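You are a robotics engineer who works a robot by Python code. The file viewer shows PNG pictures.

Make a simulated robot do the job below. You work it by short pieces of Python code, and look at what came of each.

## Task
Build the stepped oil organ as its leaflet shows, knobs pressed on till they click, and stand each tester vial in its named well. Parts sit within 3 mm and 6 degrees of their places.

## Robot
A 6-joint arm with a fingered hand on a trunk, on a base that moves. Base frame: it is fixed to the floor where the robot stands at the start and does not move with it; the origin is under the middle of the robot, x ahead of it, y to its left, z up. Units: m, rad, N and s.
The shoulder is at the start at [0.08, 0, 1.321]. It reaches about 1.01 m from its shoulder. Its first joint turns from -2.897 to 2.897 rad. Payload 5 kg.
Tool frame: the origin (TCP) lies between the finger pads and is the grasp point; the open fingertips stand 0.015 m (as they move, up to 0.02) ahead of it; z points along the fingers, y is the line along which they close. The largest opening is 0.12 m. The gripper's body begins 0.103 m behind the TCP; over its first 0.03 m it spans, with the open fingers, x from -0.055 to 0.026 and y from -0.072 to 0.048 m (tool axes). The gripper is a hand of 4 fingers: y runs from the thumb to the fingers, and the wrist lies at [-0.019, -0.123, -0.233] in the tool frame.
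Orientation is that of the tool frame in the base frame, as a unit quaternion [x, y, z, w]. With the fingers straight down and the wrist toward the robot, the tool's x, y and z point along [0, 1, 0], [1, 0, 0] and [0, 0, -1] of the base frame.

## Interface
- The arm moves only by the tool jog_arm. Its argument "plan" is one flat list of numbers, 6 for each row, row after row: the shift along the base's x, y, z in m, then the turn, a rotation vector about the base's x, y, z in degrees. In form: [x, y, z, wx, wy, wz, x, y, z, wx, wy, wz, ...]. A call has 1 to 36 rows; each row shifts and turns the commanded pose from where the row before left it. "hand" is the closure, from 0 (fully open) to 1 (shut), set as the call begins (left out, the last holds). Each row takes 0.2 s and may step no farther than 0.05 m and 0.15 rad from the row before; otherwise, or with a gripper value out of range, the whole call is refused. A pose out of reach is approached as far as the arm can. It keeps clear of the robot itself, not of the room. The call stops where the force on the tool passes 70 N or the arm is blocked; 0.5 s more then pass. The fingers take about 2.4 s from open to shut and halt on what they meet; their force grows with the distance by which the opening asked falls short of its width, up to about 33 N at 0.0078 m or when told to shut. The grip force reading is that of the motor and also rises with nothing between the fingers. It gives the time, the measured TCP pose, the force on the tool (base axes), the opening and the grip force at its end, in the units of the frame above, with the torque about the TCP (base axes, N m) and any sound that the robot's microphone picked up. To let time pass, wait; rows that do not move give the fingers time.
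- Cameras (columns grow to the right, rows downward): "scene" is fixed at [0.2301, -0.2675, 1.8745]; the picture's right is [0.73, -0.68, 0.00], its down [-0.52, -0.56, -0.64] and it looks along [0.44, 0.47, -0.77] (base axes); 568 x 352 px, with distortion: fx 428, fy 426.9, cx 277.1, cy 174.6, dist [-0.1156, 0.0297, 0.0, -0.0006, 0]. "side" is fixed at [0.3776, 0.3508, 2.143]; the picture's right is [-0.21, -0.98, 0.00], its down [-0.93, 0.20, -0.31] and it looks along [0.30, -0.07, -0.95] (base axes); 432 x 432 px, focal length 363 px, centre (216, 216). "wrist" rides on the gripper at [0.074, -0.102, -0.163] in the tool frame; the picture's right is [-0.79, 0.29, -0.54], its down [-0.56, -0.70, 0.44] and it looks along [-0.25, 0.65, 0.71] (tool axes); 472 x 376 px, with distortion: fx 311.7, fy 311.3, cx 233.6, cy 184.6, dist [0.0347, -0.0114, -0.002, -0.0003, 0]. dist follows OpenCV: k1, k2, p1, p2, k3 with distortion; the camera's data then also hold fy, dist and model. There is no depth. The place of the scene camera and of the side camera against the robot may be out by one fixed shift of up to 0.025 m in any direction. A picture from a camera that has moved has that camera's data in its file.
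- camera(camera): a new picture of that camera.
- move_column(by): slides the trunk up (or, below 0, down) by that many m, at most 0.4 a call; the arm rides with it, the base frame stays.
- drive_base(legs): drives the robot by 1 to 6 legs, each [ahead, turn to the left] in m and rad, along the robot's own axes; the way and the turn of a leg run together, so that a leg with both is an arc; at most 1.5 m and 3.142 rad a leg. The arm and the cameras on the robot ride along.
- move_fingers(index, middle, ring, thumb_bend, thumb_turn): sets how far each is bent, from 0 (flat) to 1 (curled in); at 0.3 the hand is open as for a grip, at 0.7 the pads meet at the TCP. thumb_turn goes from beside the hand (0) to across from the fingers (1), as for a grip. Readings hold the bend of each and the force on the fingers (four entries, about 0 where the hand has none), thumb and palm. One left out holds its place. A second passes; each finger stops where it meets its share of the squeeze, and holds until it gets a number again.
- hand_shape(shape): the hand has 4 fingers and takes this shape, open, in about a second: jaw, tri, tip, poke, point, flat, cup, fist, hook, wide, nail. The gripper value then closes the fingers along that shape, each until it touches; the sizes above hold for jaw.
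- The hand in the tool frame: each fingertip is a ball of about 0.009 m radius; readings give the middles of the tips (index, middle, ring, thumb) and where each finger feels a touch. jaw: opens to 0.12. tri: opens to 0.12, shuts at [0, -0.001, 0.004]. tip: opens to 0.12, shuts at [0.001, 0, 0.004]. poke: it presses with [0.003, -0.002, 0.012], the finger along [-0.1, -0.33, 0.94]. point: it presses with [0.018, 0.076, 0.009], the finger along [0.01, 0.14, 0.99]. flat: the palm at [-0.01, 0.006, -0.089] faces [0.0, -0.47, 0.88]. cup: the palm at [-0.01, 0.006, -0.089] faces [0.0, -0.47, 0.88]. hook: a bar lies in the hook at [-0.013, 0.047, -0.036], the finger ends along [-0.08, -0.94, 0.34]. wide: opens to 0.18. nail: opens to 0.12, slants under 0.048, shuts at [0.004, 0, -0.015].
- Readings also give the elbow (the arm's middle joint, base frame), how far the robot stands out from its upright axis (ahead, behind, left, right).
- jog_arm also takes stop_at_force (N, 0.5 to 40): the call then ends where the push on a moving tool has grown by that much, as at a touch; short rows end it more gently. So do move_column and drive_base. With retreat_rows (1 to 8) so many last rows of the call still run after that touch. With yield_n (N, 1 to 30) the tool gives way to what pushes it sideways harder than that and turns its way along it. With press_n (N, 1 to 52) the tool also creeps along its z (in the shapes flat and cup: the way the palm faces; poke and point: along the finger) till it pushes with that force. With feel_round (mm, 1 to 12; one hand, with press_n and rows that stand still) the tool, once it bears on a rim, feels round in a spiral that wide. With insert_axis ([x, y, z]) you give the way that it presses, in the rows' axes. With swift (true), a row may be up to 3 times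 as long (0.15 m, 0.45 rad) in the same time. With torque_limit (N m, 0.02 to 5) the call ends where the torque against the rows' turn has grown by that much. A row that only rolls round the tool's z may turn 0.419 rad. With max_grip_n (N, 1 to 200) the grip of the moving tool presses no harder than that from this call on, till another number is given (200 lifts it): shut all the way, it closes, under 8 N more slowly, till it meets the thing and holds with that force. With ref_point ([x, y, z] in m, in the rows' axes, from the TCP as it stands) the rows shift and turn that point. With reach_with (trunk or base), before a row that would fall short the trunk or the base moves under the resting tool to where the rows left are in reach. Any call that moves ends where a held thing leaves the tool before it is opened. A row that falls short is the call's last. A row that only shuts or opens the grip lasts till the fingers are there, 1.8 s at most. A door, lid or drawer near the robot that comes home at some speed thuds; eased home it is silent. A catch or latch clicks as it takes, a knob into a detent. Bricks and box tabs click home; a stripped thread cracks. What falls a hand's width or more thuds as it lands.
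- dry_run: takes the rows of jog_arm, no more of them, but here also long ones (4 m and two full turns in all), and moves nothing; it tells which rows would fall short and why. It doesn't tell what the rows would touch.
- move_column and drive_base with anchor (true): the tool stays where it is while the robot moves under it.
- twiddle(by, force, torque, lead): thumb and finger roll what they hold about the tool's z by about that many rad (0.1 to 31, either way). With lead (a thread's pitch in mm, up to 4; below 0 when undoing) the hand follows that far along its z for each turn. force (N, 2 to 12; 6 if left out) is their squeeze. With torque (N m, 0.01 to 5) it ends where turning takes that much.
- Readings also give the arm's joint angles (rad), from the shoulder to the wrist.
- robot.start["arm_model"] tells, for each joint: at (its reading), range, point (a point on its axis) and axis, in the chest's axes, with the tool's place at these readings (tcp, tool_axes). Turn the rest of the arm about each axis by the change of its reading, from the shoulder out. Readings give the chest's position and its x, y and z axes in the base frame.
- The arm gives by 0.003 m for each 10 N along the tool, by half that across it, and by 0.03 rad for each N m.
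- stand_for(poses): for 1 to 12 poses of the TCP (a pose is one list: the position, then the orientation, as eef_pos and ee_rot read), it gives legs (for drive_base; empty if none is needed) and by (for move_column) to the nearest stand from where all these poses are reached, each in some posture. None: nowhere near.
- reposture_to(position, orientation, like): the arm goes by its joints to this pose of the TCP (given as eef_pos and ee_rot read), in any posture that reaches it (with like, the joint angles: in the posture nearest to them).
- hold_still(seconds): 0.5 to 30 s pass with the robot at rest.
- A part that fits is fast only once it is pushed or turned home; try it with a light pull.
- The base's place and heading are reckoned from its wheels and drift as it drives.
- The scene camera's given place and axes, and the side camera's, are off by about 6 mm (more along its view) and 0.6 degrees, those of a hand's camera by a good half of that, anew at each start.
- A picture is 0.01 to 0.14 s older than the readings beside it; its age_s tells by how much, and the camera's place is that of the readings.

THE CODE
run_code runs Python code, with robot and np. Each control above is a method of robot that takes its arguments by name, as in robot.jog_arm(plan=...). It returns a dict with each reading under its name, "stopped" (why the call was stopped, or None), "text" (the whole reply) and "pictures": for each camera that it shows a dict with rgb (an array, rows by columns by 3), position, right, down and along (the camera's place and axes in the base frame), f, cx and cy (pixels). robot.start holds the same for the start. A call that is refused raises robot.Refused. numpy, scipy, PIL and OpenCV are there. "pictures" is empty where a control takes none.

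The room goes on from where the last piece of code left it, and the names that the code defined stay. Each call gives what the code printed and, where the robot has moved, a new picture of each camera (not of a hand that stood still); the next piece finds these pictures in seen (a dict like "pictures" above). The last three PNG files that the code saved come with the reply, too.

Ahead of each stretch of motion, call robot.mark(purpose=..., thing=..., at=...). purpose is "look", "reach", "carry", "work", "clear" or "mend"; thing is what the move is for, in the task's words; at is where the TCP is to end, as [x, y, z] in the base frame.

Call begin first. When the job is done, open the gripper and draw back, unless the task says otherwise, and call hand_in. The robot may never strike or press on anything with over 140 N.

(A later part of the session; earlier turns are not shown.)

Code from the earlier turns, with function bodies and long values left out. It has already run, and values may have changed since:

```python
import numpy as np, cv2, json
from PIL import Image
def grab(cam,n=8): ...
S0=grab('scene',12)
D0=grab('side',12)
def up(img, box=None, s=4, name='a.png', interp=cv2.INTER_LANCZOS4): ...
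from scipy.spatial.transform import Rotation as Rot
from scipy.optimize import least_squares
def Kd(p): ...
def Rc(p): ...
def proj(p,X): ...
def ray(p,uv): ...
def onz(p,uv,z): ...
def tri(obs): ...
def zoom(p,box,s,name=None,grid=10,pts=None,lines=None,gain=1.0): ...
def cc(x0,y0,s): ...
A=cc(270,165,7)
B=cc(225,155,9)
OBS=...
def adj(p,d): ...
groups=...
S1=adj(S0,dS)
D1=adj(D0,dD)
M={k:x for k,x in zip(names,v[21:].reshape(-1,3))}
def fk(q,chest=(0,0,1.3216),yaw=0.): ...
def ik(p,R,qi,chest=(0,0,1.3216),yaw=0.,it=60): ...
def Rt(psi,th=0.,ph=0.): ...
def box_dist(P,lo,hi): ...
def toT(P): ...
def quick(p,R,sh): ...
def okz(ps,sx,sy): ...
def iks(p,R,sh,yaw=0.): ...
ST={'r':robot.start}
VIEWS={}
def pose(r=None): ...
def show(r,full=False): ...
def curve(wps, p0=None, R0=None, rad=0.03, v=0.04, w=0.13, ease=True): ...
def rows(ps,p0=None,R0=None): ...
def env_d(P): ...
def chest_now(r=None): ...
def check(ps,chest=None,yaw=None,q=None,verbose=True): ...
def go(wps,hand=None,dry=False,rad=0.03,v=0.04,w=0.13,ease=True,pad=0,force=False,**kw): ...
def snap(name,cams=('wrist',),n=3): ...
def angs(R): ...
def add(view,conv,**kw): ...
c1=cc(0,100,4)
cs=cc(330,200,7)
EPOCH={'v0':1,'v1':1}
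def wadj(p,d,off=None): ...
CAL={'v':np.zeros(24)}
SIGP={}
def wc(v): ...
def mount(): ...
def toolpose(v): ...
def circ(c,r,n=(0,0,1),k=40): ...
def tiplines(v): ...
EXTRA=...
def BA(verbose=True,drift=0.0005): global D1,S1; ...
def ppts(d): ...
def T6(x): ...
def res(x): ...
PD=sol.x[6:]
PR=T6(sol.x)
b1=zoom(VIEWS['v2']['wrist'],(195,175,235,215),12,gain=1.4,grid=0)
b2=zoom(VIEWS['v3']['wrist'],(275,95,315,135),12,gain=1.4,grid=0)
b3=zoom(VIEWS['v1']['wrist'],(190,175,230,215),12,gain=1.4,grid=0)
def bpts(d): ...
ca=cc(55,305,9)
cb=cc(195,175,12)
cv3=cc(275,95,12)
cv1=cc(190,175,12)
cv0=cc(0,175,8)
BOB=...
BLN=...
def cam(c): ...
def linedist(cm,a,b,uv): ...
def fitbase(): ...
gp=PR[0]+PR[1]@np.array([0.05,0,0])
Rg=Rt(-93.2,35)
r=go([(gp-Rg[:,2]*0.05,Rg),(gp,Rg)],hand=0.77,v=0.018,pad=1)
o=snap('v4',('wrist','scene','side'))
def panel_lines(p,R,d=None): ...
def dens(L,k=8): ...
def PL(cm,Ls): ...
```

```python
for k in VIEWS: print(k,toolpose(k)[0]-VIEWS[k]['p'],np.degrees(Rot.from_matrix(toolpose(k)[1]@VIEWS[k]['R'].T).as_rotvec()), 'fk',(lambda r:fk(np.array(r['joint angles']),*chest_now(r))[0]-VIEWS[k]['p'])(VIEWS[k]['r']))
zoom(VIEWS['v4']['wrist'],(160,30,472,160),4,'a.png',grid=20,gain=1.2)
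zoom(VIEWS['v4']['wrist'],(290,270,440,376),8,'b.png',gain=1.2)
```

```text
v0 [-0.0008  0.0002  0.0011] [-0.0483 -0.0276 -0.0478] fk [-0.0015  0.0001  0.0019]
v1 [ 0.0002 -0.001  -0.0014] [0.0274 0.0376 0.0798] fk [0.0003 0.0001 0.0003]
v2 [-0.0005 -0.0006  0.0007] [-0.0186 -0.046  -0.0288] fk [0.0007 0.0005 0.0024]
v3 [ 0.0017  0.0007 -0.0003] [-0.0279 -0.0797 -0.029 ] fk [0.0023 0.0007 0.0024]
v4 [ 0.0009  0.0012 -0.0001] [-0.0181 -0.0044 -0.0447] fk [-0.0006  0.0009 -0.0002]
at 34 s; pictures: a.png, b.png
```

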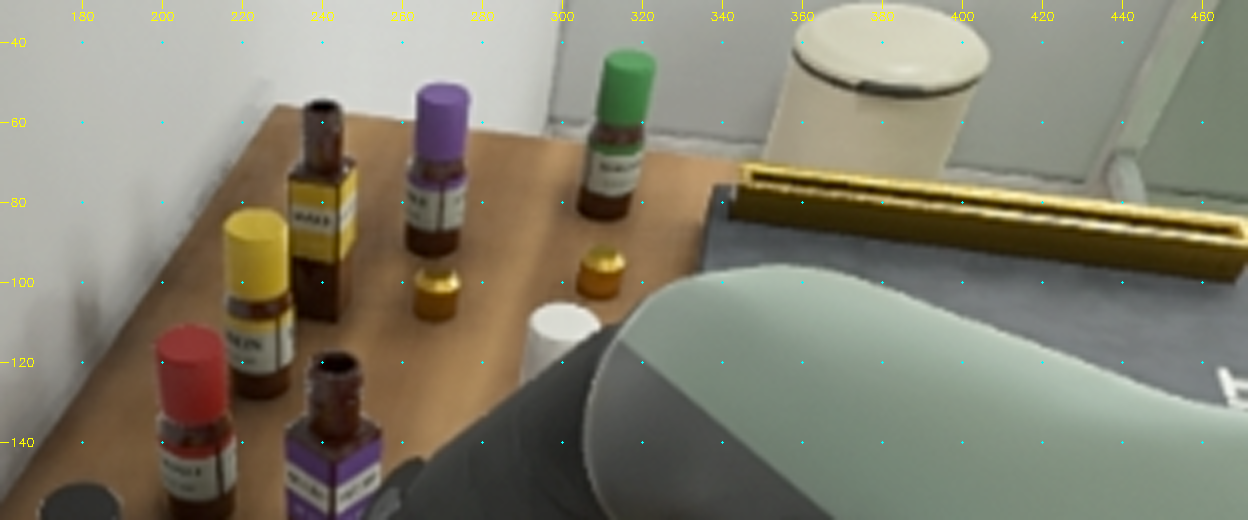

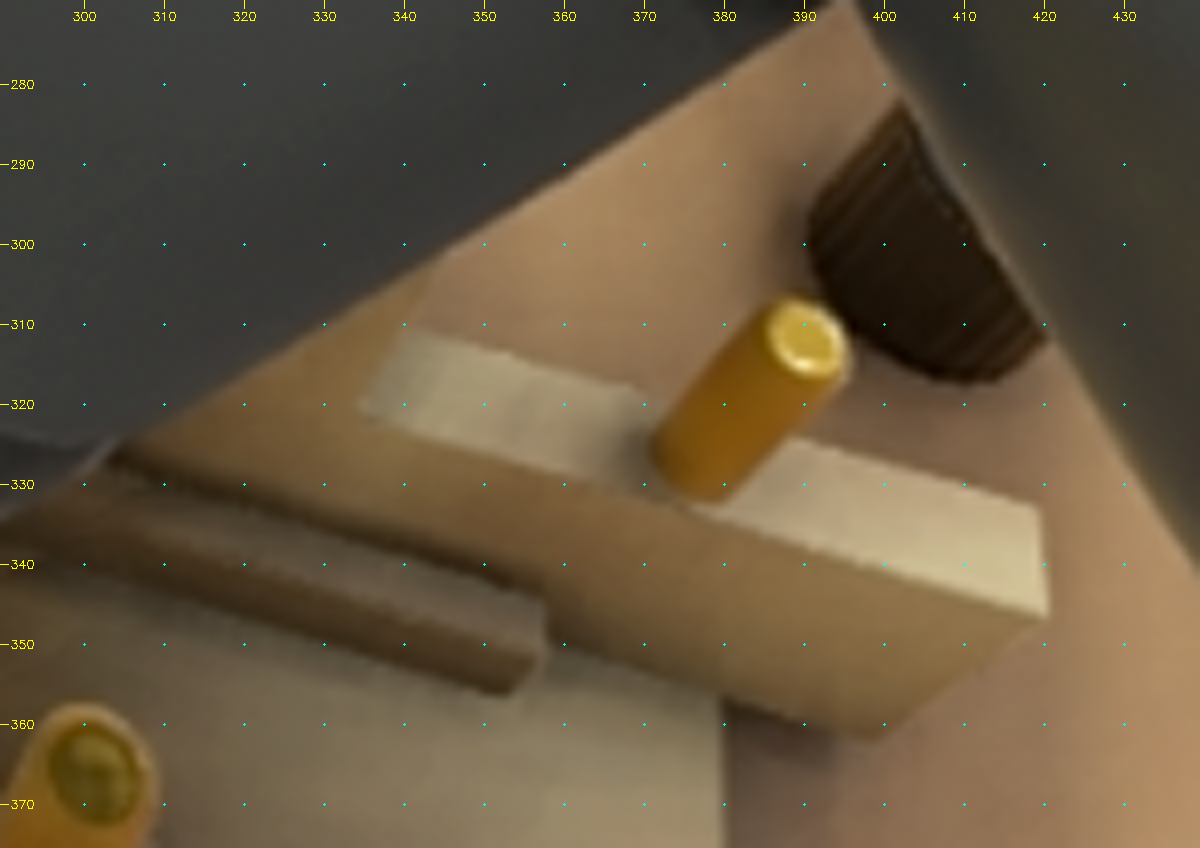

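```python
ca=cc(160,30,4);cb=cc(290,270,8);c4=cc(60,130,4)
add('v4',ca,tBR=(277,105),green=(630,62),purple=(443,95),yellow=(255,225),red=(190,343),sqY=(322,106),sqP=(335,362),k2=(436,295),k3=(602,272),white=(565,323))
add('v4',c4,black=(482,108),yelR=(372,485),pL3=(475,660)); add('v4',cb,pL2=(95,772))
BA(['pL3','pL2','tBR','k1','green'])
BOB+=[('v4','RBp',ca(738,181)),('v4','RBm',ca(745,163)),('v4','RBp0',ca(729,218)),('v4','RFp0',ca(1232,282)),('v4','RFp',ca(1248,240)),('v4','cBR',ca(714,187))]
BX=fitbase()
def pose(r=None):
    r=r or ST['r']
    if 'wrist' not in r.get('pictures',{}): r.setdefault('pictures',{})['wrist']=robot.camera(camera='wrist')['pictures']['wrist']
    return toolpose(r['pictures']['wrist'])
def fitpanel(ob,x0,d=None,freed=False,prior=None,sig=0.4,show_=True):
    d=PD if d is None else d
    def res(x):
        p,R=T6(x); P=ppts(x[6:] if freed else d)
        r=[np.concatenate([proj(cm,p+R@np.array(P[k]))[0]-uv for cm,k,uv in ob])/sig]
        if prior is not None: r.append(prior(x))
        return np.concatenate(r)
    sol=least_squares(res,np.r_[x0,d] if freed else x0,loss='soft_l1',x_scale=0.01)
    sd=np.sqrt(np.diag(np.linalg.pinv(sol.jac.T@sol.jac)))
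    if show_: print('p',sol.x[:3],'ypr',np.round(np.degrees(sol.x[3:6]),2),'dims',sol.x[6:],'sd mm',np.round(sd[:3]*1000,1),np.round(np.degrees(sd[3:6]),2),'res',np.round(sol.fun*sig,1))
    return sol.x
ob4=[(wc('v4'),k,c4(*xy)) for k,xy in dict(bt_n=(453,357),bt_f=(478,313),p3=(628,257)).items()]+[(wc('v4'),k,cb(*xy)) for k,xy in dict(t1_n=(1049,616),t1_f=(1037,508),fb_n=(876,742),i1_n=(358,409),i1_f=(412,331),p1=(806,340)).items()]
x=fitpanel(ob4,[0.822,0.289,0.81,-0.05,0,0],freed=True,prior=lambda x:np.array([(x[6]-0.1744)/0.0005,(x[9]-0.0405)/0.0003,(x[10]-0.0586)/0.0003,x[4]/0.003,x[5]/0.03]))
print(pose())
```

```text
cost 85.1 hand-eye [-0.002   0.0036 -0.0041 -0.0097 -0.0052 -0.0037] sd [0.001  0.0009 0.0017 0.0016 0.0015 0.0011] drift [-0.0001  0.0016 -0.0002]
D 51 rms 0.26 mean [-0.   -0.04] []
S 57 rms 0.16 mean [-0.    0.01] []
v0 12 rms 0.22 mean [0.03 0.02] []
v1 11 rms 0.29 mean [-0.02  0.06] []
v2 12 rms 0.21 mean [-0.1   0.09] []
v3 23 rms 0.35 mean [ 0.16 -0.33] [('pL3', [-0.1, -1.0])]
v4 14 rms 0.35 mean [-0.2   0.28] []
k1 [ 0.8329 -0.0075  0.807 ] [0.7 0.5 1.9]
green [ 0.8348 -0.145   0.8656] [0.6 0.7 1.9]
pL2 [0.8268 0.3489 0.9138] [1.  0.8 1.9]
pL3 [0.8852 0.3448 0.9544] [1.1 0.9 1.9]
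tBR [ 1.0043 -0.2201  0.799 ] [0.8 0.8 2.1]
[ 0.6985  0.0041  0.8192 -0.0606  0.2383  0.0212  0.1868  0.0153  0.2798  0.2   ] -3.4741091606938608 [-0.5  0.2  0.1  0.1  0.3 -0.9  0.5 -0.1  0.3 -0.5 -0.4 -0.   0.5 -0.2  0.2 -0.4 -0.4 -0.1  0.7 -0.9  0.6  0.4  0.2  0.  -0.3  1.1 -0.1  0.2 -0.2 -0.4  0.7
 -0.  -0.1 -0.   0.6  0.6 -0.1 -0.6 -0.8 -0.4  0.2 -0.2  0.1 -0.4 -0.2 -0.5  0.7  0.2 -0.7  0.3 -0.3  0.4  0.2 -0.3  0.1 -0.7  0.1  0.8 -0.1  0.5  0.5 -0.3
  0.1 -0.7 -0.   0.4 -0.5  0.1  0.7 -0.4 -0.2 -0.7  0.6  0.1  0.7  0.5  0.8 -0.3 -0.9  1.5 -1.9 -0.1 -1.   1.   0.2  0.9  1.9  2.3 -0.  -0.7 -0.2  0.2  0.6
 -0.1]
p [0.8258 0.2888 0.8065] ypr [-3.54  0.04 -0.19] dims [0.1744 0.0091 0.04   0.0405 0.0586 0.0277] sd mm [0.3 0.8 1.2] [0.3  0.14 0.48] res [ 0.2 -0.1 -0.2  0.1  0.  -0.1  0.  -0.2  0.1  0.1 -0.  -0.   0.3  0.6 -5.7 -1.5  0.   0.2  0.  -0.   0.   0.1 -0. ]
(array([0.8742, 0.2865, 0.907 ]), array([[ 0.8186, -0.0564,  0.5716],
       [-0.0477, -0.9984, -0.0302],
       [ 0.5723, -0.0025, -0.82  ]]))
at 34 s; pictures: none, as the robot has not moved
```

```python
w=grab('wrist',3); print({k:v for k,v in w.items() if k in('position','along','std')},VIEWS['v4']['wrist']['position'],VIEWS['v4']['wrist']['std'],VIEWS['v3']['wrist']['std'])
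g=lambda im:cv2.cvtColor(im,cv2.COLOR_RGB2GRAY).astype(np.float32)
print(cv2.phaseCorrelate(g(w['rgb'])[40:170,160:330],g(VIEWS['v4']['wrist']['rgb'])[40:170,160:330]))
for c in ('v3','v4'):
    print(c,[(k,np.round(proj(wc(c),M[k])[0]-OBS[k][c],1).tolist()) for k in OBS if c in OBS[k] and k in M])
# same adjustment with a free shift of each view
def pnp(c,rot=False):
    ks=[k for k in OBS if c in OBS[k] and k in M]; cm=wc(c)
    f=lambda d:(proj(adj(cm,np.r_[d,np.zeros(6-len(d))]),np.array([M[k] for k in ks]))-np.array([OBS[k][c] for k in ks])).ravel()
    s=least_squares(f,np.zeros(6 if rot else 3)); return s.x,np.sqrt((s.fun**2).mean())
for c in VIEWS: print(c,pnp(c),pnp(c,True))
```

```text
{'position': array([0.8478, 0.3899, 1.0832]), 'along': array([ 0.1636, -0.6622, -0.7313]), 'std': np.float32(5.898417)} [0.8478 0.3899 1.0832] 4.6990104 2.1791148
((0.006827065140271316, 0.5027284741002944), 0.9949078325577724)
v3 [('pinkR', [0.1, -0.0]), ('pinkw3', [0.1, -0.1]), ('pinkFR', [-0.0, -0.0]), ('yelR', [0.8, -0.6]), ('k1', [0.2, -0.6]), ('k2', [0.1, -0.4]), ('k3', [0.2, -0.6]), ('white', [0.5, -0.1]), ('green', [0.2, -0.2]), ('purple', [0.3, -0.3]), ('blue', [-0.1, -0.1]), ('red', [0.2, -0.6]), ('yellow', [0.5, -0.3]), ('pL2', [-0.0, -0.6]), ('pL3', [-0.1, -1.0]), ('pR2', [0.0, 0.0]), ('pR3', [0.1, -0.0]), ('sqY', [-0.0, -0.5]), ('sqB', [0.1, -0.5]), ('sqG', [0.0, -0.2]), ('sqP', [0.2, -0.3]), ('tBR', [0.3, -0.3]), ('black', [0.1, -0.4])]
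v4 [('yelR', [-0.3, 0.6]), ('k2', [-0.6, -0.0]), ('k3', [-0.9, 0.6]), ('white', [-0.3, 0.0]), ('green', [-0.3, 0.1]), ('purple', [0.0, 0.2]), ('red', [-0.2, 0.4]), ('yellow', [0.4, 0.2]), ('pL2', [0.0, 0.4]), ('pL3', [0.1, 0.5]), ('sqY', [0.1, 0.4]), ('sqP', [-0.1, 0.3]), ('tBR', [-0.5, 0.2]), ('black', [-0.1, 0.1])]
v0 (array([ 0.0003,  0.0001, -0.0004]), np.float64(0.21831051782016345)) (array([ 0.0023,  0.0013,  0.0027, -0.002 ,  0.0064, -0.0017]), np.float64(0.17913981367149362))
v1 (array([-0.0007,  0.0006,  0.0011]), np.float64(0.21648355700795752)) (array([-0.0021, -0.0003,  0.0008,  0.0024, -0.0034,  0.0003]), np.float64(0.1960427611995772))
v2 (array([ 0.0002,  0.    , -0.0004]), np.float64(0.18658357506795942)) (array([ 0.0005,  0.0002, -0.0004, -0.0007,  0.0008,  0.0001]), np.float64(0.1842405811421303))
v3 (array([-0.0001, -0.0002,  0.0004]), np.float64(0.25440890773626157)) (array([ 0.0004,  0.0002, -0.0002, -0.0015,  0.0003, -0.0017]), np.float64(0.19974984717903535))
v4 (array([ 0.0001,  0.0001, -0.0003]), np.float64(0.2767120262707218)) (array([-0.0003,  0.    , -0.0002,  0.0004, -0.0012,  0.0009]), np.float64(0.23172161420393728))
at 34 s; pictures: none, as the robot has not moved
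```

```python
ref=g(w['rgb'])
for i in range(8):
    r=robot.camera(camera='wrist'); p=r['pictures']['wrist']; im=g(p['rgb'])
    print(p['age_s'],p['position'],np.round(cv2.phaseCorrelate(ref[40:170,160:330],im[40:170,160:330])[0],2),np.round(cv2.phaseCorrelate(ref[180:370,80:260],im[180:370,80:260])[0],2),im.mean(),np.abs(im-ref).mean(),list(r.keys()))
```

```text
0.025 [0.8478 0.3899 1.0832] [-0.01  0.5 ] [-0. -0.] 94.99299 0.78829336 ['stopped', 'text', 'taken', 'pictures']
0.025 [0.8478 0.3899 1.0832] [-0.    0.51] [-0.   -0.01] 103.15961 7.637436 ['stopped', 'text', 'taken', 'pictures']
0.025 [0.8478 0.3899 1.0832] [-0.   0.5] [ 0.02 -0.01] 101.5763 6.0547523 ['stopped', 'text', 'taken', 'pictures']
0.025 [0.8478 0.3899 1.0832] [0.01 0.5 ] [-0. -0.] 94.338394 1.2745447 ['stopped', 'text', 'taken', 'pictures']
0.025 [0.8478 0.3899 1.0832] [0.01 0.51] [0.01 0.  ] 100.76167 5.2408547 ['stopped', 'text', 'taken', 'pictures']
0.025 [0.8478 0.3899 1.0832] [0.   0.51] [-0.01  0.  ] 92.16376 3.3649533 ['stopped', 'text', 'taken', 'pictures']
0.025 [0.8478 0.3899 1.0832] [0.01 0.5 ] [ 0.01 -0.  ] 103.62812 8.10578 ['stopped', 'text', 'taken', 'pictures']
0.025 [0.8478 0.3899 1.0832] [0.   0.49] [ 0.01 -0.01] 91.90247 3.625524 ['stopped', 'text', 'taken', 'pictures']
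at 34 s; pictures: none, as the robot has not moved
```

```python
def grab(cam,n=3):
    ims=[];p=None
    for i in range(n):
        r=robot.camera(camera=cam); p=r['pictures'][cam]; ims.append(p['rgb'].astype(np.float32))
    q=dict(p); q['rgb']=np.clip(np.mean(ims,0)+0.5,0,255).astype(np.uint8); return q
def grip(h,n=1,**kw):
    r=robot.jog_arm(plan=[0.]*6*n,hand=float(h),**kw); show(r); print('   ff',r['finger forces'],'tips',r['fingertips']); return r
p,R=pose()
r=go([(p+np.array([-0.0005,-0.0003,0.003]),R)],v=0.01,ease=False); print(r['finger forces'])
r=grip(1.0,2)
o=snap('v5',('wrist',))
```

```text
rows 1 ikerr 0.0000 maxdq 0.01 limit margin 0.66 min|q6| 1.34 leaflet 0.024 wall 0.171 arm-table 0.208 q [ 0.28  0.12  0.    1.69 -0.73 -1.34  1.89]
t 34.7 stop: None p [0.8734 0.2861 0.9088] ang [-93.34  34.98  -0.22] F [-0.4, 0.0, 0.0] T [-0.01, 0.05, 0.0] w 0.0289 gf 0.0
    touch : [None, None, [-0.0365, 0.0072, -0.0345], None]
    joints allow a turn about the tool's z of : [1.396, -1.047]
[0.0, 0.1, 1.2, 0.0, 0.1, 0.0]
t 36.6 stop: None p [0.8734 0.2859 0.9087] ang [-93.33  35.11  -0.11] F [0.3, -1.6, -0.7] T [-0.1, 0.01, 0.0] w 0.0036 gf 32.1
    mean force : [-0.11, -0.17, 0.17]
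    touch : [[0.011, 0.0028, 0.0052], [-0.0134, 0.004, 0.0047], None, [-0.0004, -0.0057, 0.0032]]
    joints allow a turn about the tool's z of : [1.396, -1.047]
   ff [15.8, 16.3, 0.1, 0.0, 31.2, 0.0] tips [[0.0111, 0.0096, 0.0045], [-0.0132, 0.0105, 0.0037], [-0.0334, -0.007, -0.073], [-0.0011, -0.0126, 0.0027]]
at 37 s; pictures: scene, wrist, side
```

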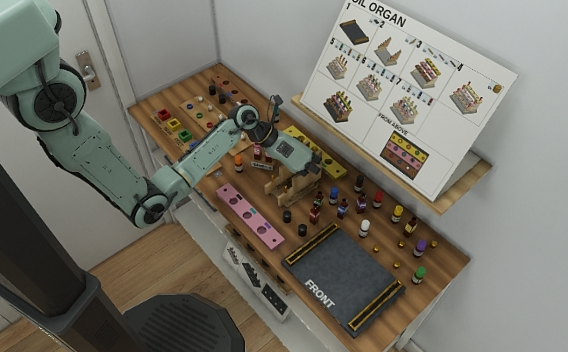

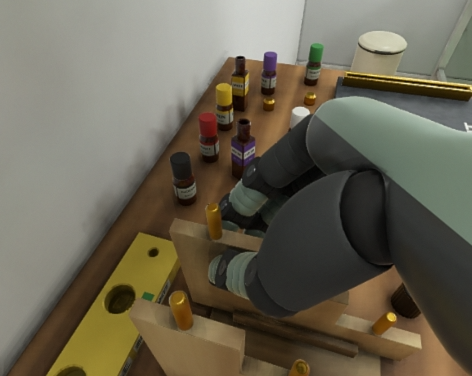

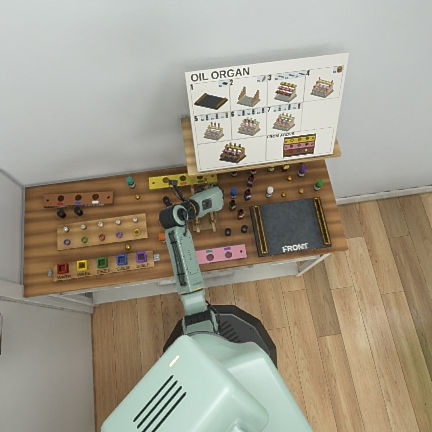

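```python
bp,bR=T6(np.r_[BX[:4],0,0]); slotR=bp+bR@np.array([0,-BX[4]/2,0]); slotL=bp+bR@np.array([0,BX[4]/2,0]); print(slotR,slotL)
p,R=pose()
tgt=slotR+bR@np.array([0.048,0,0]); tgt[2]=0.957
robot.mark(purpose='carry',thing='first stepped side',at=[float(tgt[0]),float(tgt[1]),0.922])
r=go([(p+[0,0,0.028],R,0.012),(np.array([0.765,0.28,1.012]),R,0.04),(np.array([0.745,0.02,1.012]),R,0.05),(tgt+[0,0,0.03],R,0.02),(tgt,R)],v=0.028,pad=1)
print(r['finger forces'],r['fingertips'])
o=snap('v6',('wrist','scene','side'))
zoom(o['wrist'],(100,150,440,376),4,'a.png',grid=20,gain=1.2)
zoom(o['scene'],(320,200,450,345),8,'b.png',gain=1.3)
zoom(o['side'],(280,170,350,260),12,'c.png',gain=1.2)
```

```text
[ 0.6913 -0.1149  0.8192] [0.7057 0.123  0.8192]
rows 23 ikerr 0.0000 maxdq 0.10 limit margin 0.34 min|q6| 1.03 leaflet 0.022 wall 0.172 arm-table 0.210 q [ 1.25  0.26  0.    1.63 -0.05 -1.03  0.92]
t 41.9 stop: None p [ 0.7399 -0.1151  0.9571] ang [-93.24  35.23  -0.26] F [0.7, -0.3, -0.5] T [0.0, -0.05, 0.07] w 0.0016 gf 33.3
    touch : [[0.0091, 0.0036, 0.0055], [-0.011, 0.0008, 0.0045], None, [-0.0002, -0.0085, 0.0039]]
    joints allow a turn about the tool's z of : [2.443, -2.793]
[16.6, 14.7, 0.0, 0.0, 31.1, 0.0] [[0.009, 0.01, 0.0049], [-0.012, 0.0076, 0.0035], [-0.0338, -0.0043, -0.078], [0.0011, -0.0141, 0.0031]]
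at 42 s; pictures: scene, wrist, side, a.png, b.png, c.png
```

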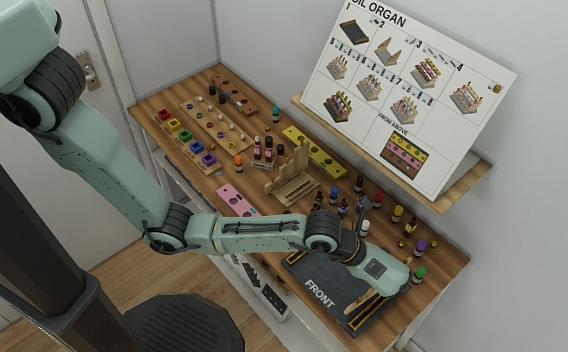

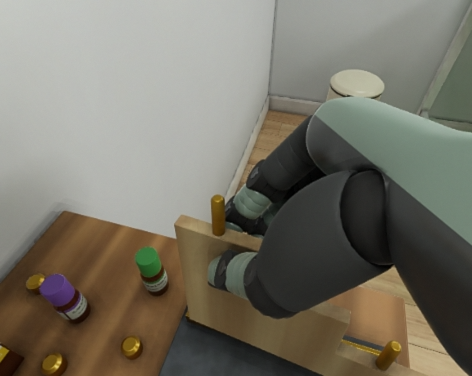

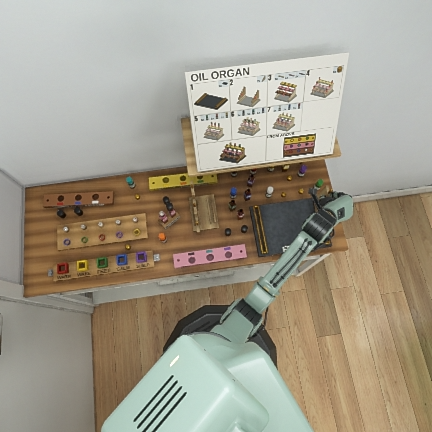

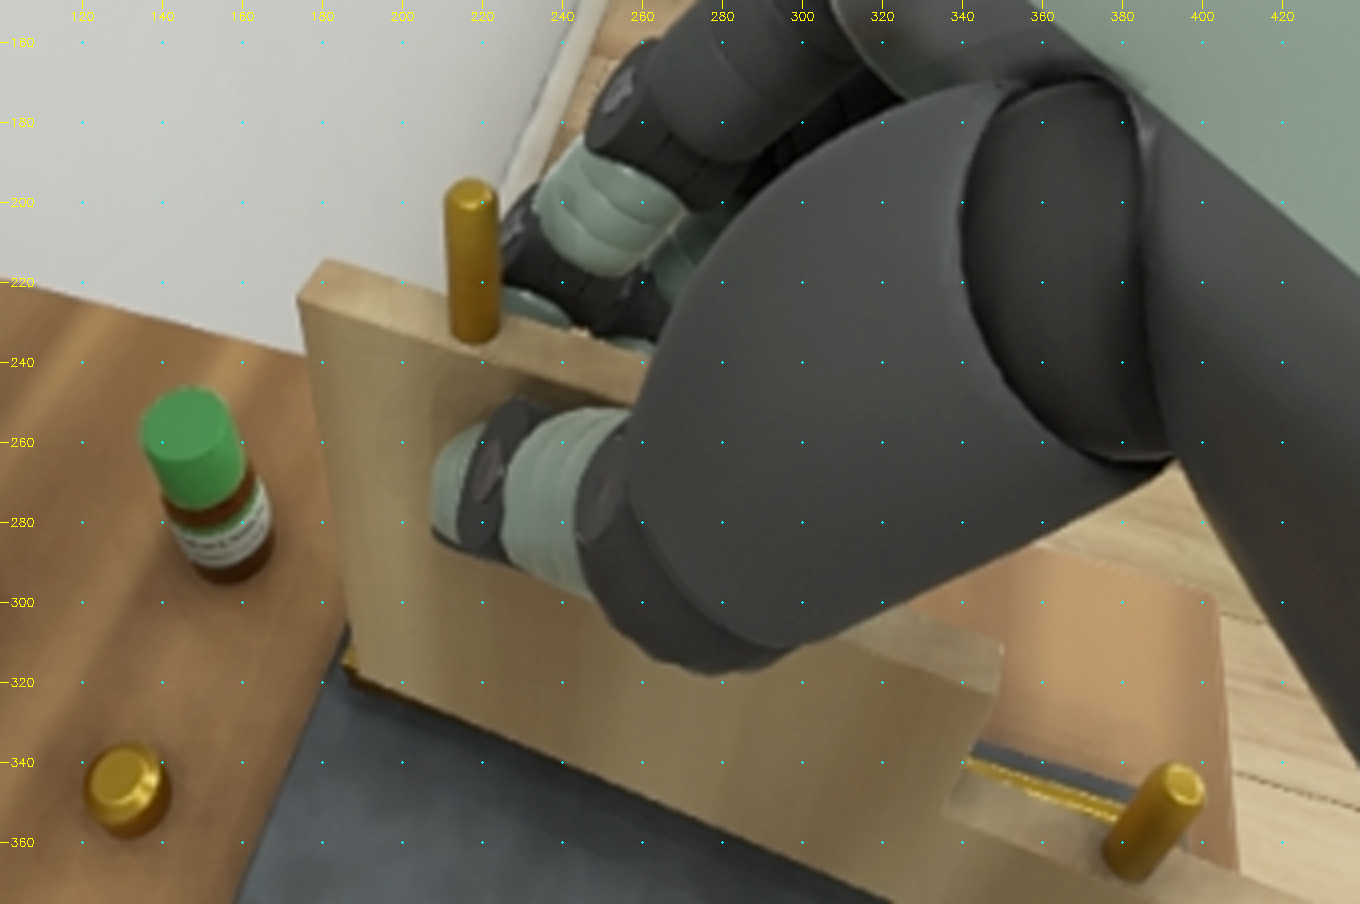

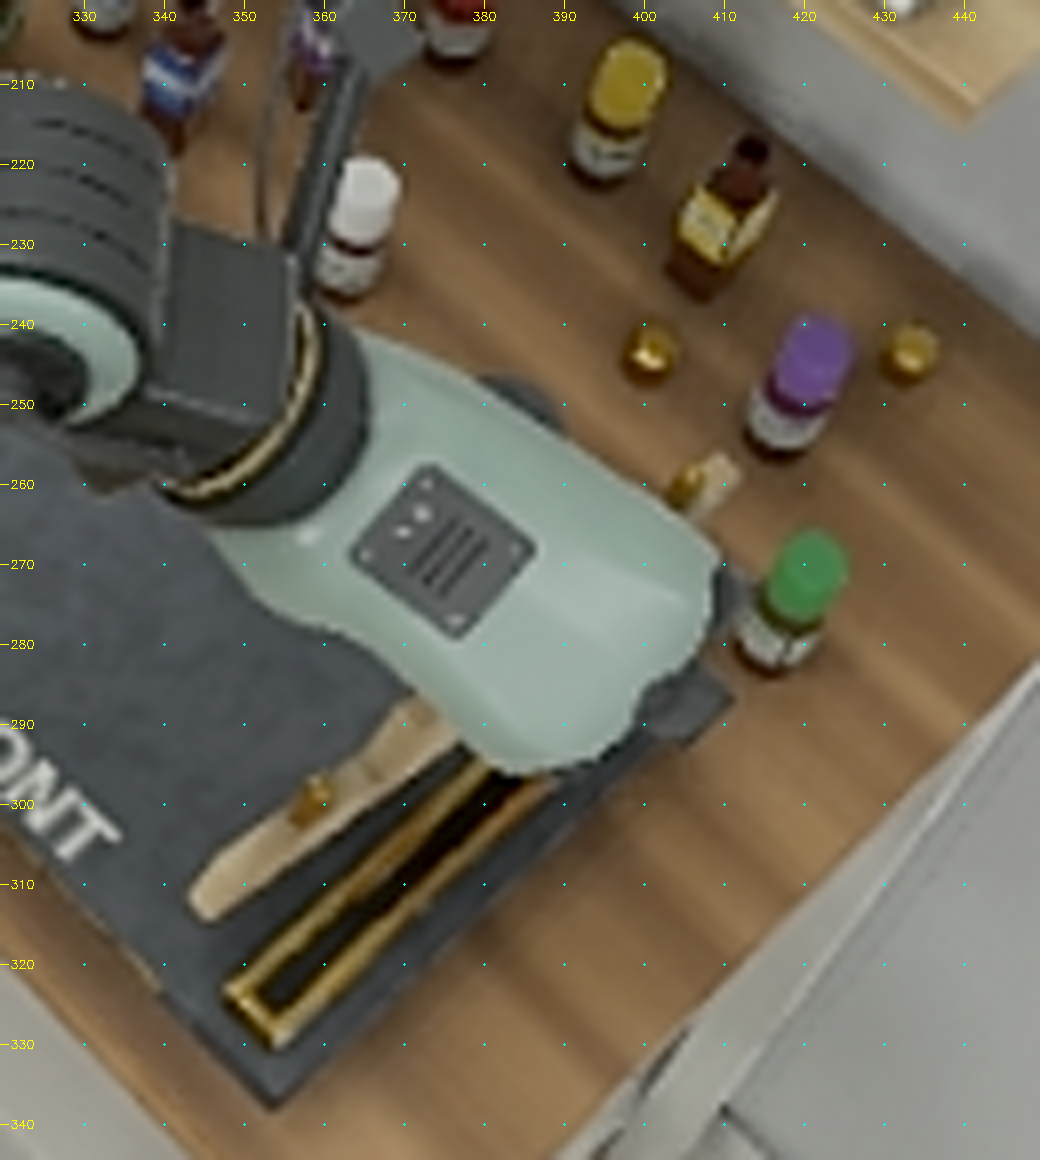

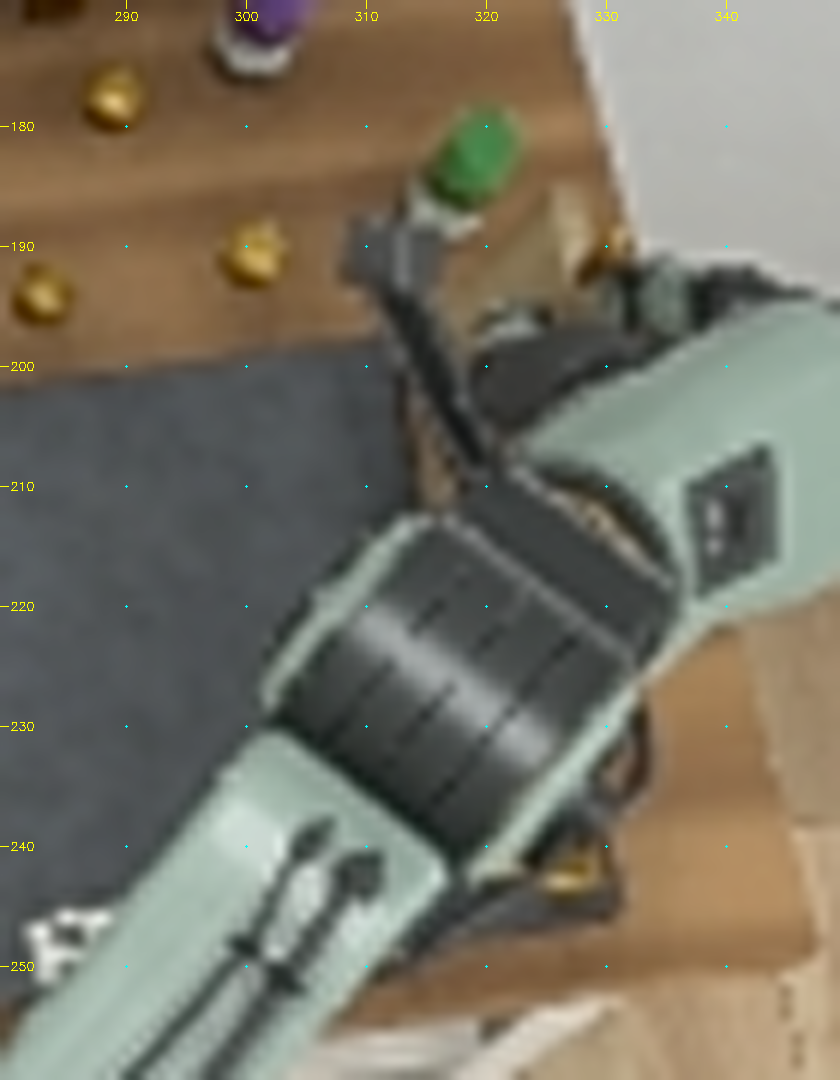

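```python
c6=cc(100,150,4); s6=cc(320,200,8); d6=cc(280,170,12)
add('v6',c6,green=(189,420),k3=(127,790))
def fitpanel(ob,x0,d=None,freed=False,prior=None,sig=0.4,show_=True,ln=()):
    d=PD if d is None else d
    def res(x):
        p,R=T6(x); P={k:p+R@np.array(v) for k,v in ppts(x[6:] if freed else d).items()}
        r=[np.concatenate([proj(cm,P[k])[0]-uv for cm,k,uv in ob])/sig,[linedist(cm,P[a],P[b],uv)/sig for cm,a,b,uv in ln]]
        if prior is not None: r.append(prior(x))
        return np.concatenate(r)
    sol=least_squares(res,np.r_[x0,d] if freed else x0,loss='soft_l1',x_scale=0.01)
    sd=np.sqrt(np.diag(np.linalg.pinv(sol.jac.T@sol.jac)))
    if show_: print('p',sol.x[:3],'ypr',np.round(np.degrees(sol.x[3:6]),2),'dims',sol.x[6:],'sd mm',np.round(sd[:3]*1000,1),np.round(np.degrees(sd[3:6]),2),'res',np.round(sol.fun*sig,1))
    return sol.x
PD=np.array([0.1744,0.0091,0.040,0.0405,0.0586,0.0277])
def touchprior(v):
    p,R=toolpose(v); T=[p+R@np.array(t) for t in VIEWS[v]['r']['touch'] if t is not None]
    def f(x):
        pp,RR=T6(x); ys=[((t-pp)@RR)[1] for t in T]
        return np.array([(np.mean(ys[:-1])+ys[-1])/2/0.0007])
    return f
W6=wc('v6')
ob6=[(W6,k,c6(*xy)) for k,xy in dict(bt_n=(298,299),bt_f=(326,258),p3=(471,195),bb_n=(361,676),t2_n=(996,694),t2_f=(1004,648),i1_n=(944,812),p1=(1183,785)).items()]
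ln6=[(W6,'bb_n','fb_n',c6(893,903)),(W6,'i1_f','t1_f',c6(1313,900))]
x=fitpanel(ob6,[0.69,-0.11,0.85,-0.2,0,0],ln=ln6)
print(touchprior('v6')(x)*0.7)
ob6b=[(S1,'bt_n',s6(722,455)),(S1,'bt_f',s6(742,474)),(S1,'p1',s6(318,785)),(D1,'bt_n',d6(556,185)),(D1,'p3',d6(618,238))]
x=fitpanel(ob6+ob6b,x,ln=ln6); print(touchprior('v6')(x)*0.7)
def slot_lines():
    P={k:bp+bR@np.array(v) for k,v in bpts(BX[4:]).items()}
    return [[P[s+k] for k in ('Bp','Bm','Fm','Fp','Bp')] for s in 'LR']+[[P[s+k+'0'] for k in ('Bp','Fp')] for s in 'LR']+[[P[k] for k in ('cBL','cBR','cFR','cFL','cBL')]]
zoom(VIEWS['v6']['wrist'],(0,180,440,376),3,'a.png',grid=20,gain=1.2,lines=PL(W6,panel_lines(*T6(x))[:1]+[slot_lines()[1],slot_lines()[3]]),pts=proj(W6,[M[k] for k in ('green','purple','k2','k3','k4','tBR')]))
zoom(VIEWS['v6']['scene'],(320,240,430,345),8,'b.png',gain=1.3,lines=PL(S1,panel_lines(*T6(x))+[slot_lines()[1]]))
zoom(VIEWS['v6']['wrist'],(0,195,110,376),6,'c.png',gain=1.2)
```

```text
p [ 0.6902 -0.089   0.8558] ypr [-8.78  1.67  6.65] dims [] sd mm [0.2 0.3 0.4] [0.16 0.2  0.2 ] res [ 0.  -0.6  0.2  0.2 -0.3  0.1  0.   0.2  0.7  0.8  0.3 -0.9 -0.4  0.1 -0.3 -0.2  0.5 -0.4]
[-3.2736]
p [ 0.69   -0.089   0.8552] ypr [-8.92  1.91  6.89] dims [] sd mm [0.4 0.3 0.4] [0.21 0.27 0.23] res [ 0.5 -0.8  0.6  0.1 -0.2 -0.1  0.5  0.4  0.4  0.5 -0.  -1.2 -0.4  0.1 -0.6 -0.4 -1.2 -1.2 -1.2 -0.7 -0.4 -0.6 -1.3 -0.1 -0.7 -0.3  0.4 -0.5]
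[-2.5738]
at 42 s; pictures: a.png, b.png, c.png
```

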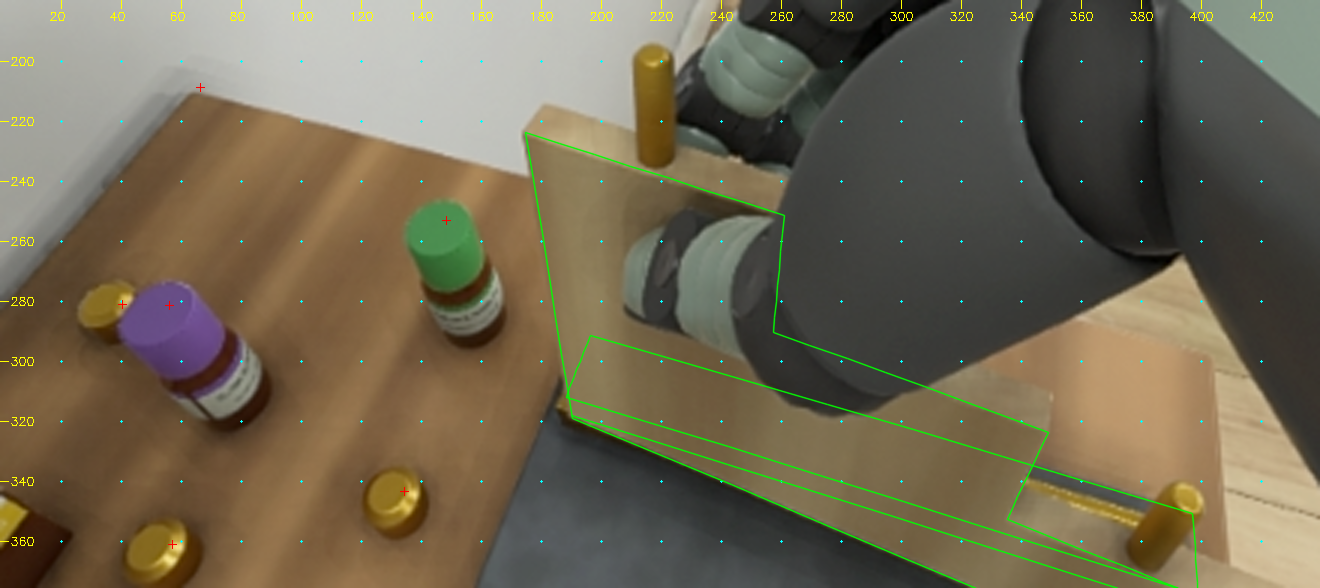

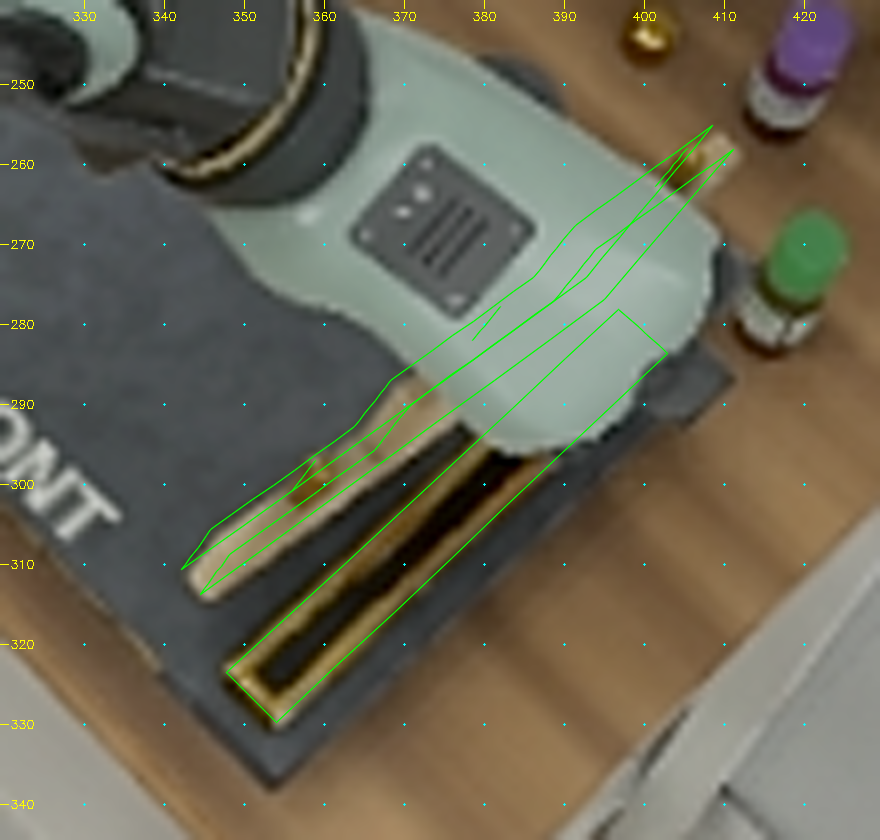

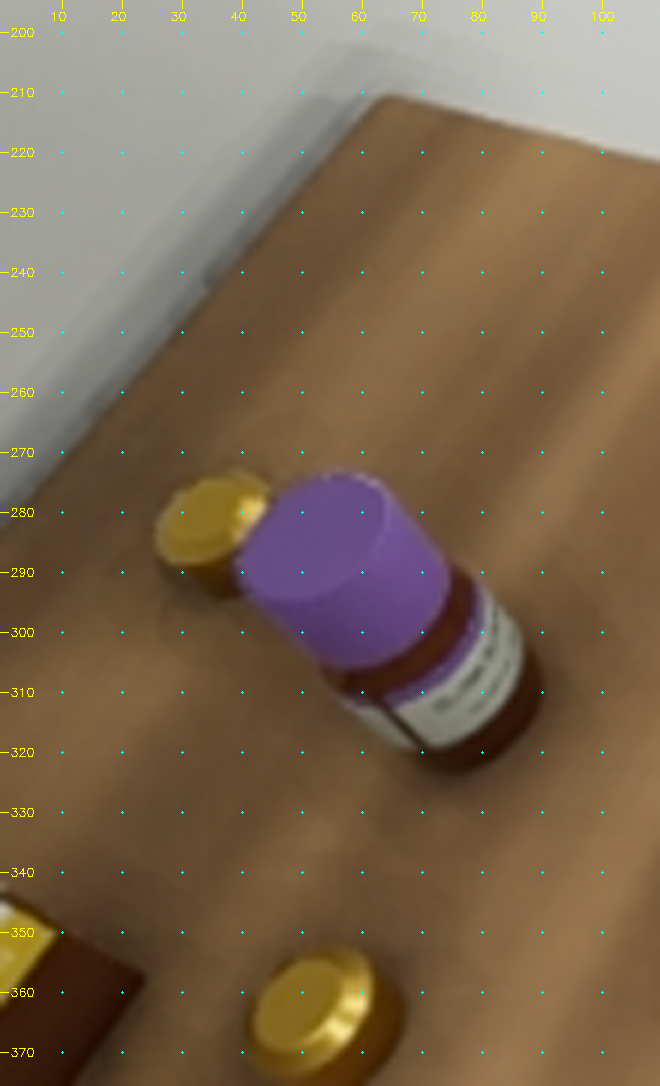

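```python
c=cc(0,195,6); add('v6',c,tBR=(383,93),purple=(315,537),k2=(327,1020),k4=(222,535))
SIGP.update(k1=1.5,k2=1.5,k3=1.5,k4=1.5,k5=1.5,k6=1.5)
VOFF={}
from scipy.sparse import lil_matrix
def BA(verbose=False,drift=0.01,sv=(0.0004,0.0007),intr=1e-5):
    global S1,D1
    names=[k for k in OBS if len(OBS[k])>=2 or any(k in g for g in groups)]
    for k in names:
        if k not in M: M[k]=tri([(cam(c),uv) for c,uv in OBS[k].items()])[0]
    views=sorted({c for k in names for c in OBS[k]}); wv=[c for c in views if c not in ('S','D')]
    idx={c:[i for i,k in enumerate(names) if c in OBS[k]] for c in views}
    uv={c:np.array([OBS[names[i]][c] for i in idx[c]]) for c in views}
    sg={c:np.array([SIGP.get(names[i],1.)*0.3 for i in idx[c]])[:,None] for c in views}
    gi=[[names.index(k) for k in g if k in names] for g in groups]
    n0=27; n1=n0+6*len(wv)
    def cams_(v):
        dS=v[3:9].copy(); dD=v[9:15].copy(); dS[:3]+=v[:3]; dD[:3]+=v[:3]
        o={'S':adj(S0,dS),'D':adj(D0,dD)}
        for j,c in enumerate(wv):
            q=adj(wadj(VIEWS[c]['wrist'],v[15:21],v[21:24] if EPOCH.get(c) else None),v[n0+6*j:n0+6*j+6])
            q['f']=q['f']*(1+v[24]);q['fy']=q['fy']*(1+v[24]);q['cx']=q['cx']+300*v[25];q['cy']=q['cy']+300*v[26]; o[c]=q
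        return o
    def res(v):
        X=v[n1:].reshape(-1,3); cm=cams_(v); o=v[n0:n1].reshape(-1,6)
        r=[v[:3]/0.013,v[3:6]/0.005,v[6:9]/0.008,v[9:12]/0.005,v[12:15]/0.008,v[15:18]/0.003,v[18:21]/0.005,v[21:24]/drift,v[24:27]/intr,o[:,:3].ravel()/sv[0],o[:,3:].ravel()/sv[1]]
        for c in views: r.append(((proj(cm[c],X[idx[c]])-uv[c])/sg[c]).ravel())
        for g in gi: z=X[g,2]; r.append((z-z.mean())/0.0004)
        for f in EXTRA: r.append(np.atleast_1d(f(v,X,names)))
        return np.concatenate(r)
    x0=np.r_[CAL['v'][:24],0,0,0,np.zeros(6*len(wv)),np.array([M[k] for k in names]).ravel()]
    sol=least_squares(res,x0,loss='soft_l1',f_scale=2,x_scale=0.01,max_nfev=25)
    CAL['v']=sol.x[:27]; cm=cams_(sol.x); S1,D1=cm['S'],cm['D']
    cov=np.linalg.inv(sol.jac.T@sol.jac); sd=np.sqrt(np.diag(cov))
    for k,x in zip(names,sol.x[n1:].reshape(-1,3)): M[k]=x
    print('cost',round(sol.cost,1),'hand-eye',sol.x[15:21],'sd',sd[15:21],'drift',sol.x[21:24],'intr',sol.x[24:27])
    for c in views:
        e=proj(cm[c],np.array([M[names[i]] for i in idx[c]]))-uv[c]
        if c in wv: VOFF[c]=sol.x[n0+6*wv.index(c):][:6]
        print(c,len(e),'rms %.2f'%np.sqrt((e**2).mean()),np.round(VOFF[c]*1000,1) if c in wv else '',[(names[i],np.round(x,1).tolist()) for i,x in zip(idx[c],e) if np.abs(x).max()>0.9])
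    if verbose:
        for i,k in enumerate(names):
            if verbose is True or k in verbose: print(k,M[k],np.round(sd[n1+3*i:n1+3+3*i]*1000,1))
ks=['tBR','green','pL3','pinkR']
BA(ks); BA(ks,intr=0.01); BA(ks,sv=(0.0015,0.003)); BA(ks)
```

```text
cost 72.4 hand-eye [-0.0005  0.0019 -0.0015 -0.0082 -0.0024 -0.0017] sd [0.0008 0.0008 0.0018 0.0014 0.0016 0.0015] drift [ 0.      0.0032 -0.0008] intr [0. 0. 0.]
D 51 rms 0.25  [('pR3', [0.0, -0.9])]
S 57 rms 0.17  []
v0 12 rms 0.22 [ 0.  -0.2 -0.2 -0.4  0.3 -0.2] []
v1 11 rms 0.24 [-0.   0.2  0.4  0.  -0.4  0.1] []
v2 12 rms 0.19 [ 0.4  0.9 -0.1  0.7 -0.3  0.7] []
v3 23 rms 0.15 [-0.1 -0.5  0.2 -0.5  0.2 -0.5] []
v4 14 rms 0.22 [-0.4  0.3  0.  -0.   0.   0.2] []
v6 6 rms 0.38 [ 0.1 -0.5 -0.2 -0.3  0.2 -0.6] [('green', [-0.9, 0.3])]
pinkR [0.6416 0.2092 0.8172] [0.9 1.2 1.8]
green [ 0.8352 -0.145   0.8658] [0.8 1.  1.7]
pL3 [0.8841 0.3421 0.9541] [1.  1.2 1.9]
tBR [ 1.0044 -0.2185  0.7994] [1.  1.1 1.9]
cost 72.2 hand-eye [-0.0005  0.0019 -0.0017 -0.0076 -0.003  -0.0018] sd [0.0008 0.0009 0.0021 0.0027 0.0021 0.0015] drift [ 0.      0.0032 -0.0008] intr [0.0006 0.0008 0.001 ]
D 51 rms 0.24  [('pR3', [0.0, -0.9])]
S 57 rms 0.17  []
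v0 12 rms 0.22 [ 0.  -0.2 -0.2 -0.4  0.2 -0.2] []
v1 11 rms 0.25 [-0.   0.2  0.4  0.1 -0.4  0.1] []
v2 12 rms 0.19 [ 0.4  0.9 -0.1  0.8 -0.3  0.7] []
v3 23 rms 0.15 [-0.1 -0.5  0.1 -0.5  0.2 -0.5] []
v4 14 rms 0.22 [-0.4  0.2  0.  -0.1  0.   0.1] []
v6 6 rms 0.38 [ 0.1 -0.4 -0.2 -0.3  0.2 -0.6] [('green', [-0.9, 0.3])]
pinkR [0.6417 0.2093 0.8175] [1.  1.3 2.3]
green [ 0.8353 -0.1449  0.866 ] [0.9 1.1 2.3]
pL3 [0.8842 0.3422 0.9542] [1.  1.2 2.3]
tBR [ 1.0044 -0.2184  0.7996] [1.2 1.2 2.6]
cost 58.9 hand-eye [ 0.0001  0.0017  0.0003 -0.0074 -0.0016 -0.0016] sd [0.001  0.0009 0.0025 0.0021 0.0024 0.0027] drift [-0.0011  0.0025 -0.0003] intr [0. 0. 0.]
D 51 rms 0.24  [('pR3', [0.0, -0.9])]
S 57 rms 0.16  []
v0 12 rms 0.19 [ 0.3 -0.3 -0.2 -1.2  0.7 -0.6] []
v1 11 rms 0.22 [-0.4  0.4  1.2  0.8 -2.1 -0. ] []
v2 12 rms 0.16 [ 0.   0.8  0.  -0.  -0.5  0.7] []
v3 23 rms 0.15 [-0.2 -0.6  0.1 -1.5  0.9 -0.4] []
v4 14 rms 0.21 [-1.1  0.4  0.3 -0.2 -0.7  1.3] []
v6 6 rms 0.28 [ 1.5 -0.8 -1.5 -1.6  1.1 -3.2] []
pinkR [0.6412 0.2075 0.8158] [1.5 2.  2.5]
green [ 0.8353 -0.1467  0.8644] [1.5 2.1 2.4]
pL3 [0.8834 0.3409 0.9532] [1.5 2.  2.5]
tBR [ 1.0047 -0.2205  0.7977] [1.9 2.5 2.6]
cost 72.4 hand-eye [-0.0005  0.0019 -0.0015 -0.0082 -0.0024 -0.0017] sd [0.0008 0.0008 0.0018 0.0014 0.0016 0.0015] drift [ 0.      0.0032 -0.0008] intr [0. 0. 0.]
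D 51 rms 0.25  [('pR3', [0.0, -0.9])]
S 57 rms 0.17  []
v0 12 rms 0.22 [ 0.  -0.2 -0.2 -0.4  0.3 -0.2] []
v1 11 rms 0.24 [-0.   0.2  0.4  0.  -0.4  0.1] []
v2 12 rms 0.19 [ 0.4  0.9 -0.1  0.7 -0.3  0.7] []
v3 23 rms 0.15 [-0.1 -0.5  0.2 -0.5  0.2 -0.5] []
v4 14 rms 0.22 [-0.4  0.3  0.  -0.   0.   0.2] []
v6 6 rms 0.38 [ 0.1 -0.5 -0.2 -0.3  0.2 -0.6] [('green', [-0.9, 0.3])]
pinkR [0.6416 0.2092 0.8172] [0.9 1.2 1.8]
green [ 0.8352 -0.145   0.8658] [0.8 1.  1.7]
pL3 [0.8841 0.3421 0.9541] [1.  1.2 1.9]
tBR [ 1.0044 -0.2185  0.7994] [1.  1.1 1.9]
at 42 s; pictures: none, as the robot has not moved
```

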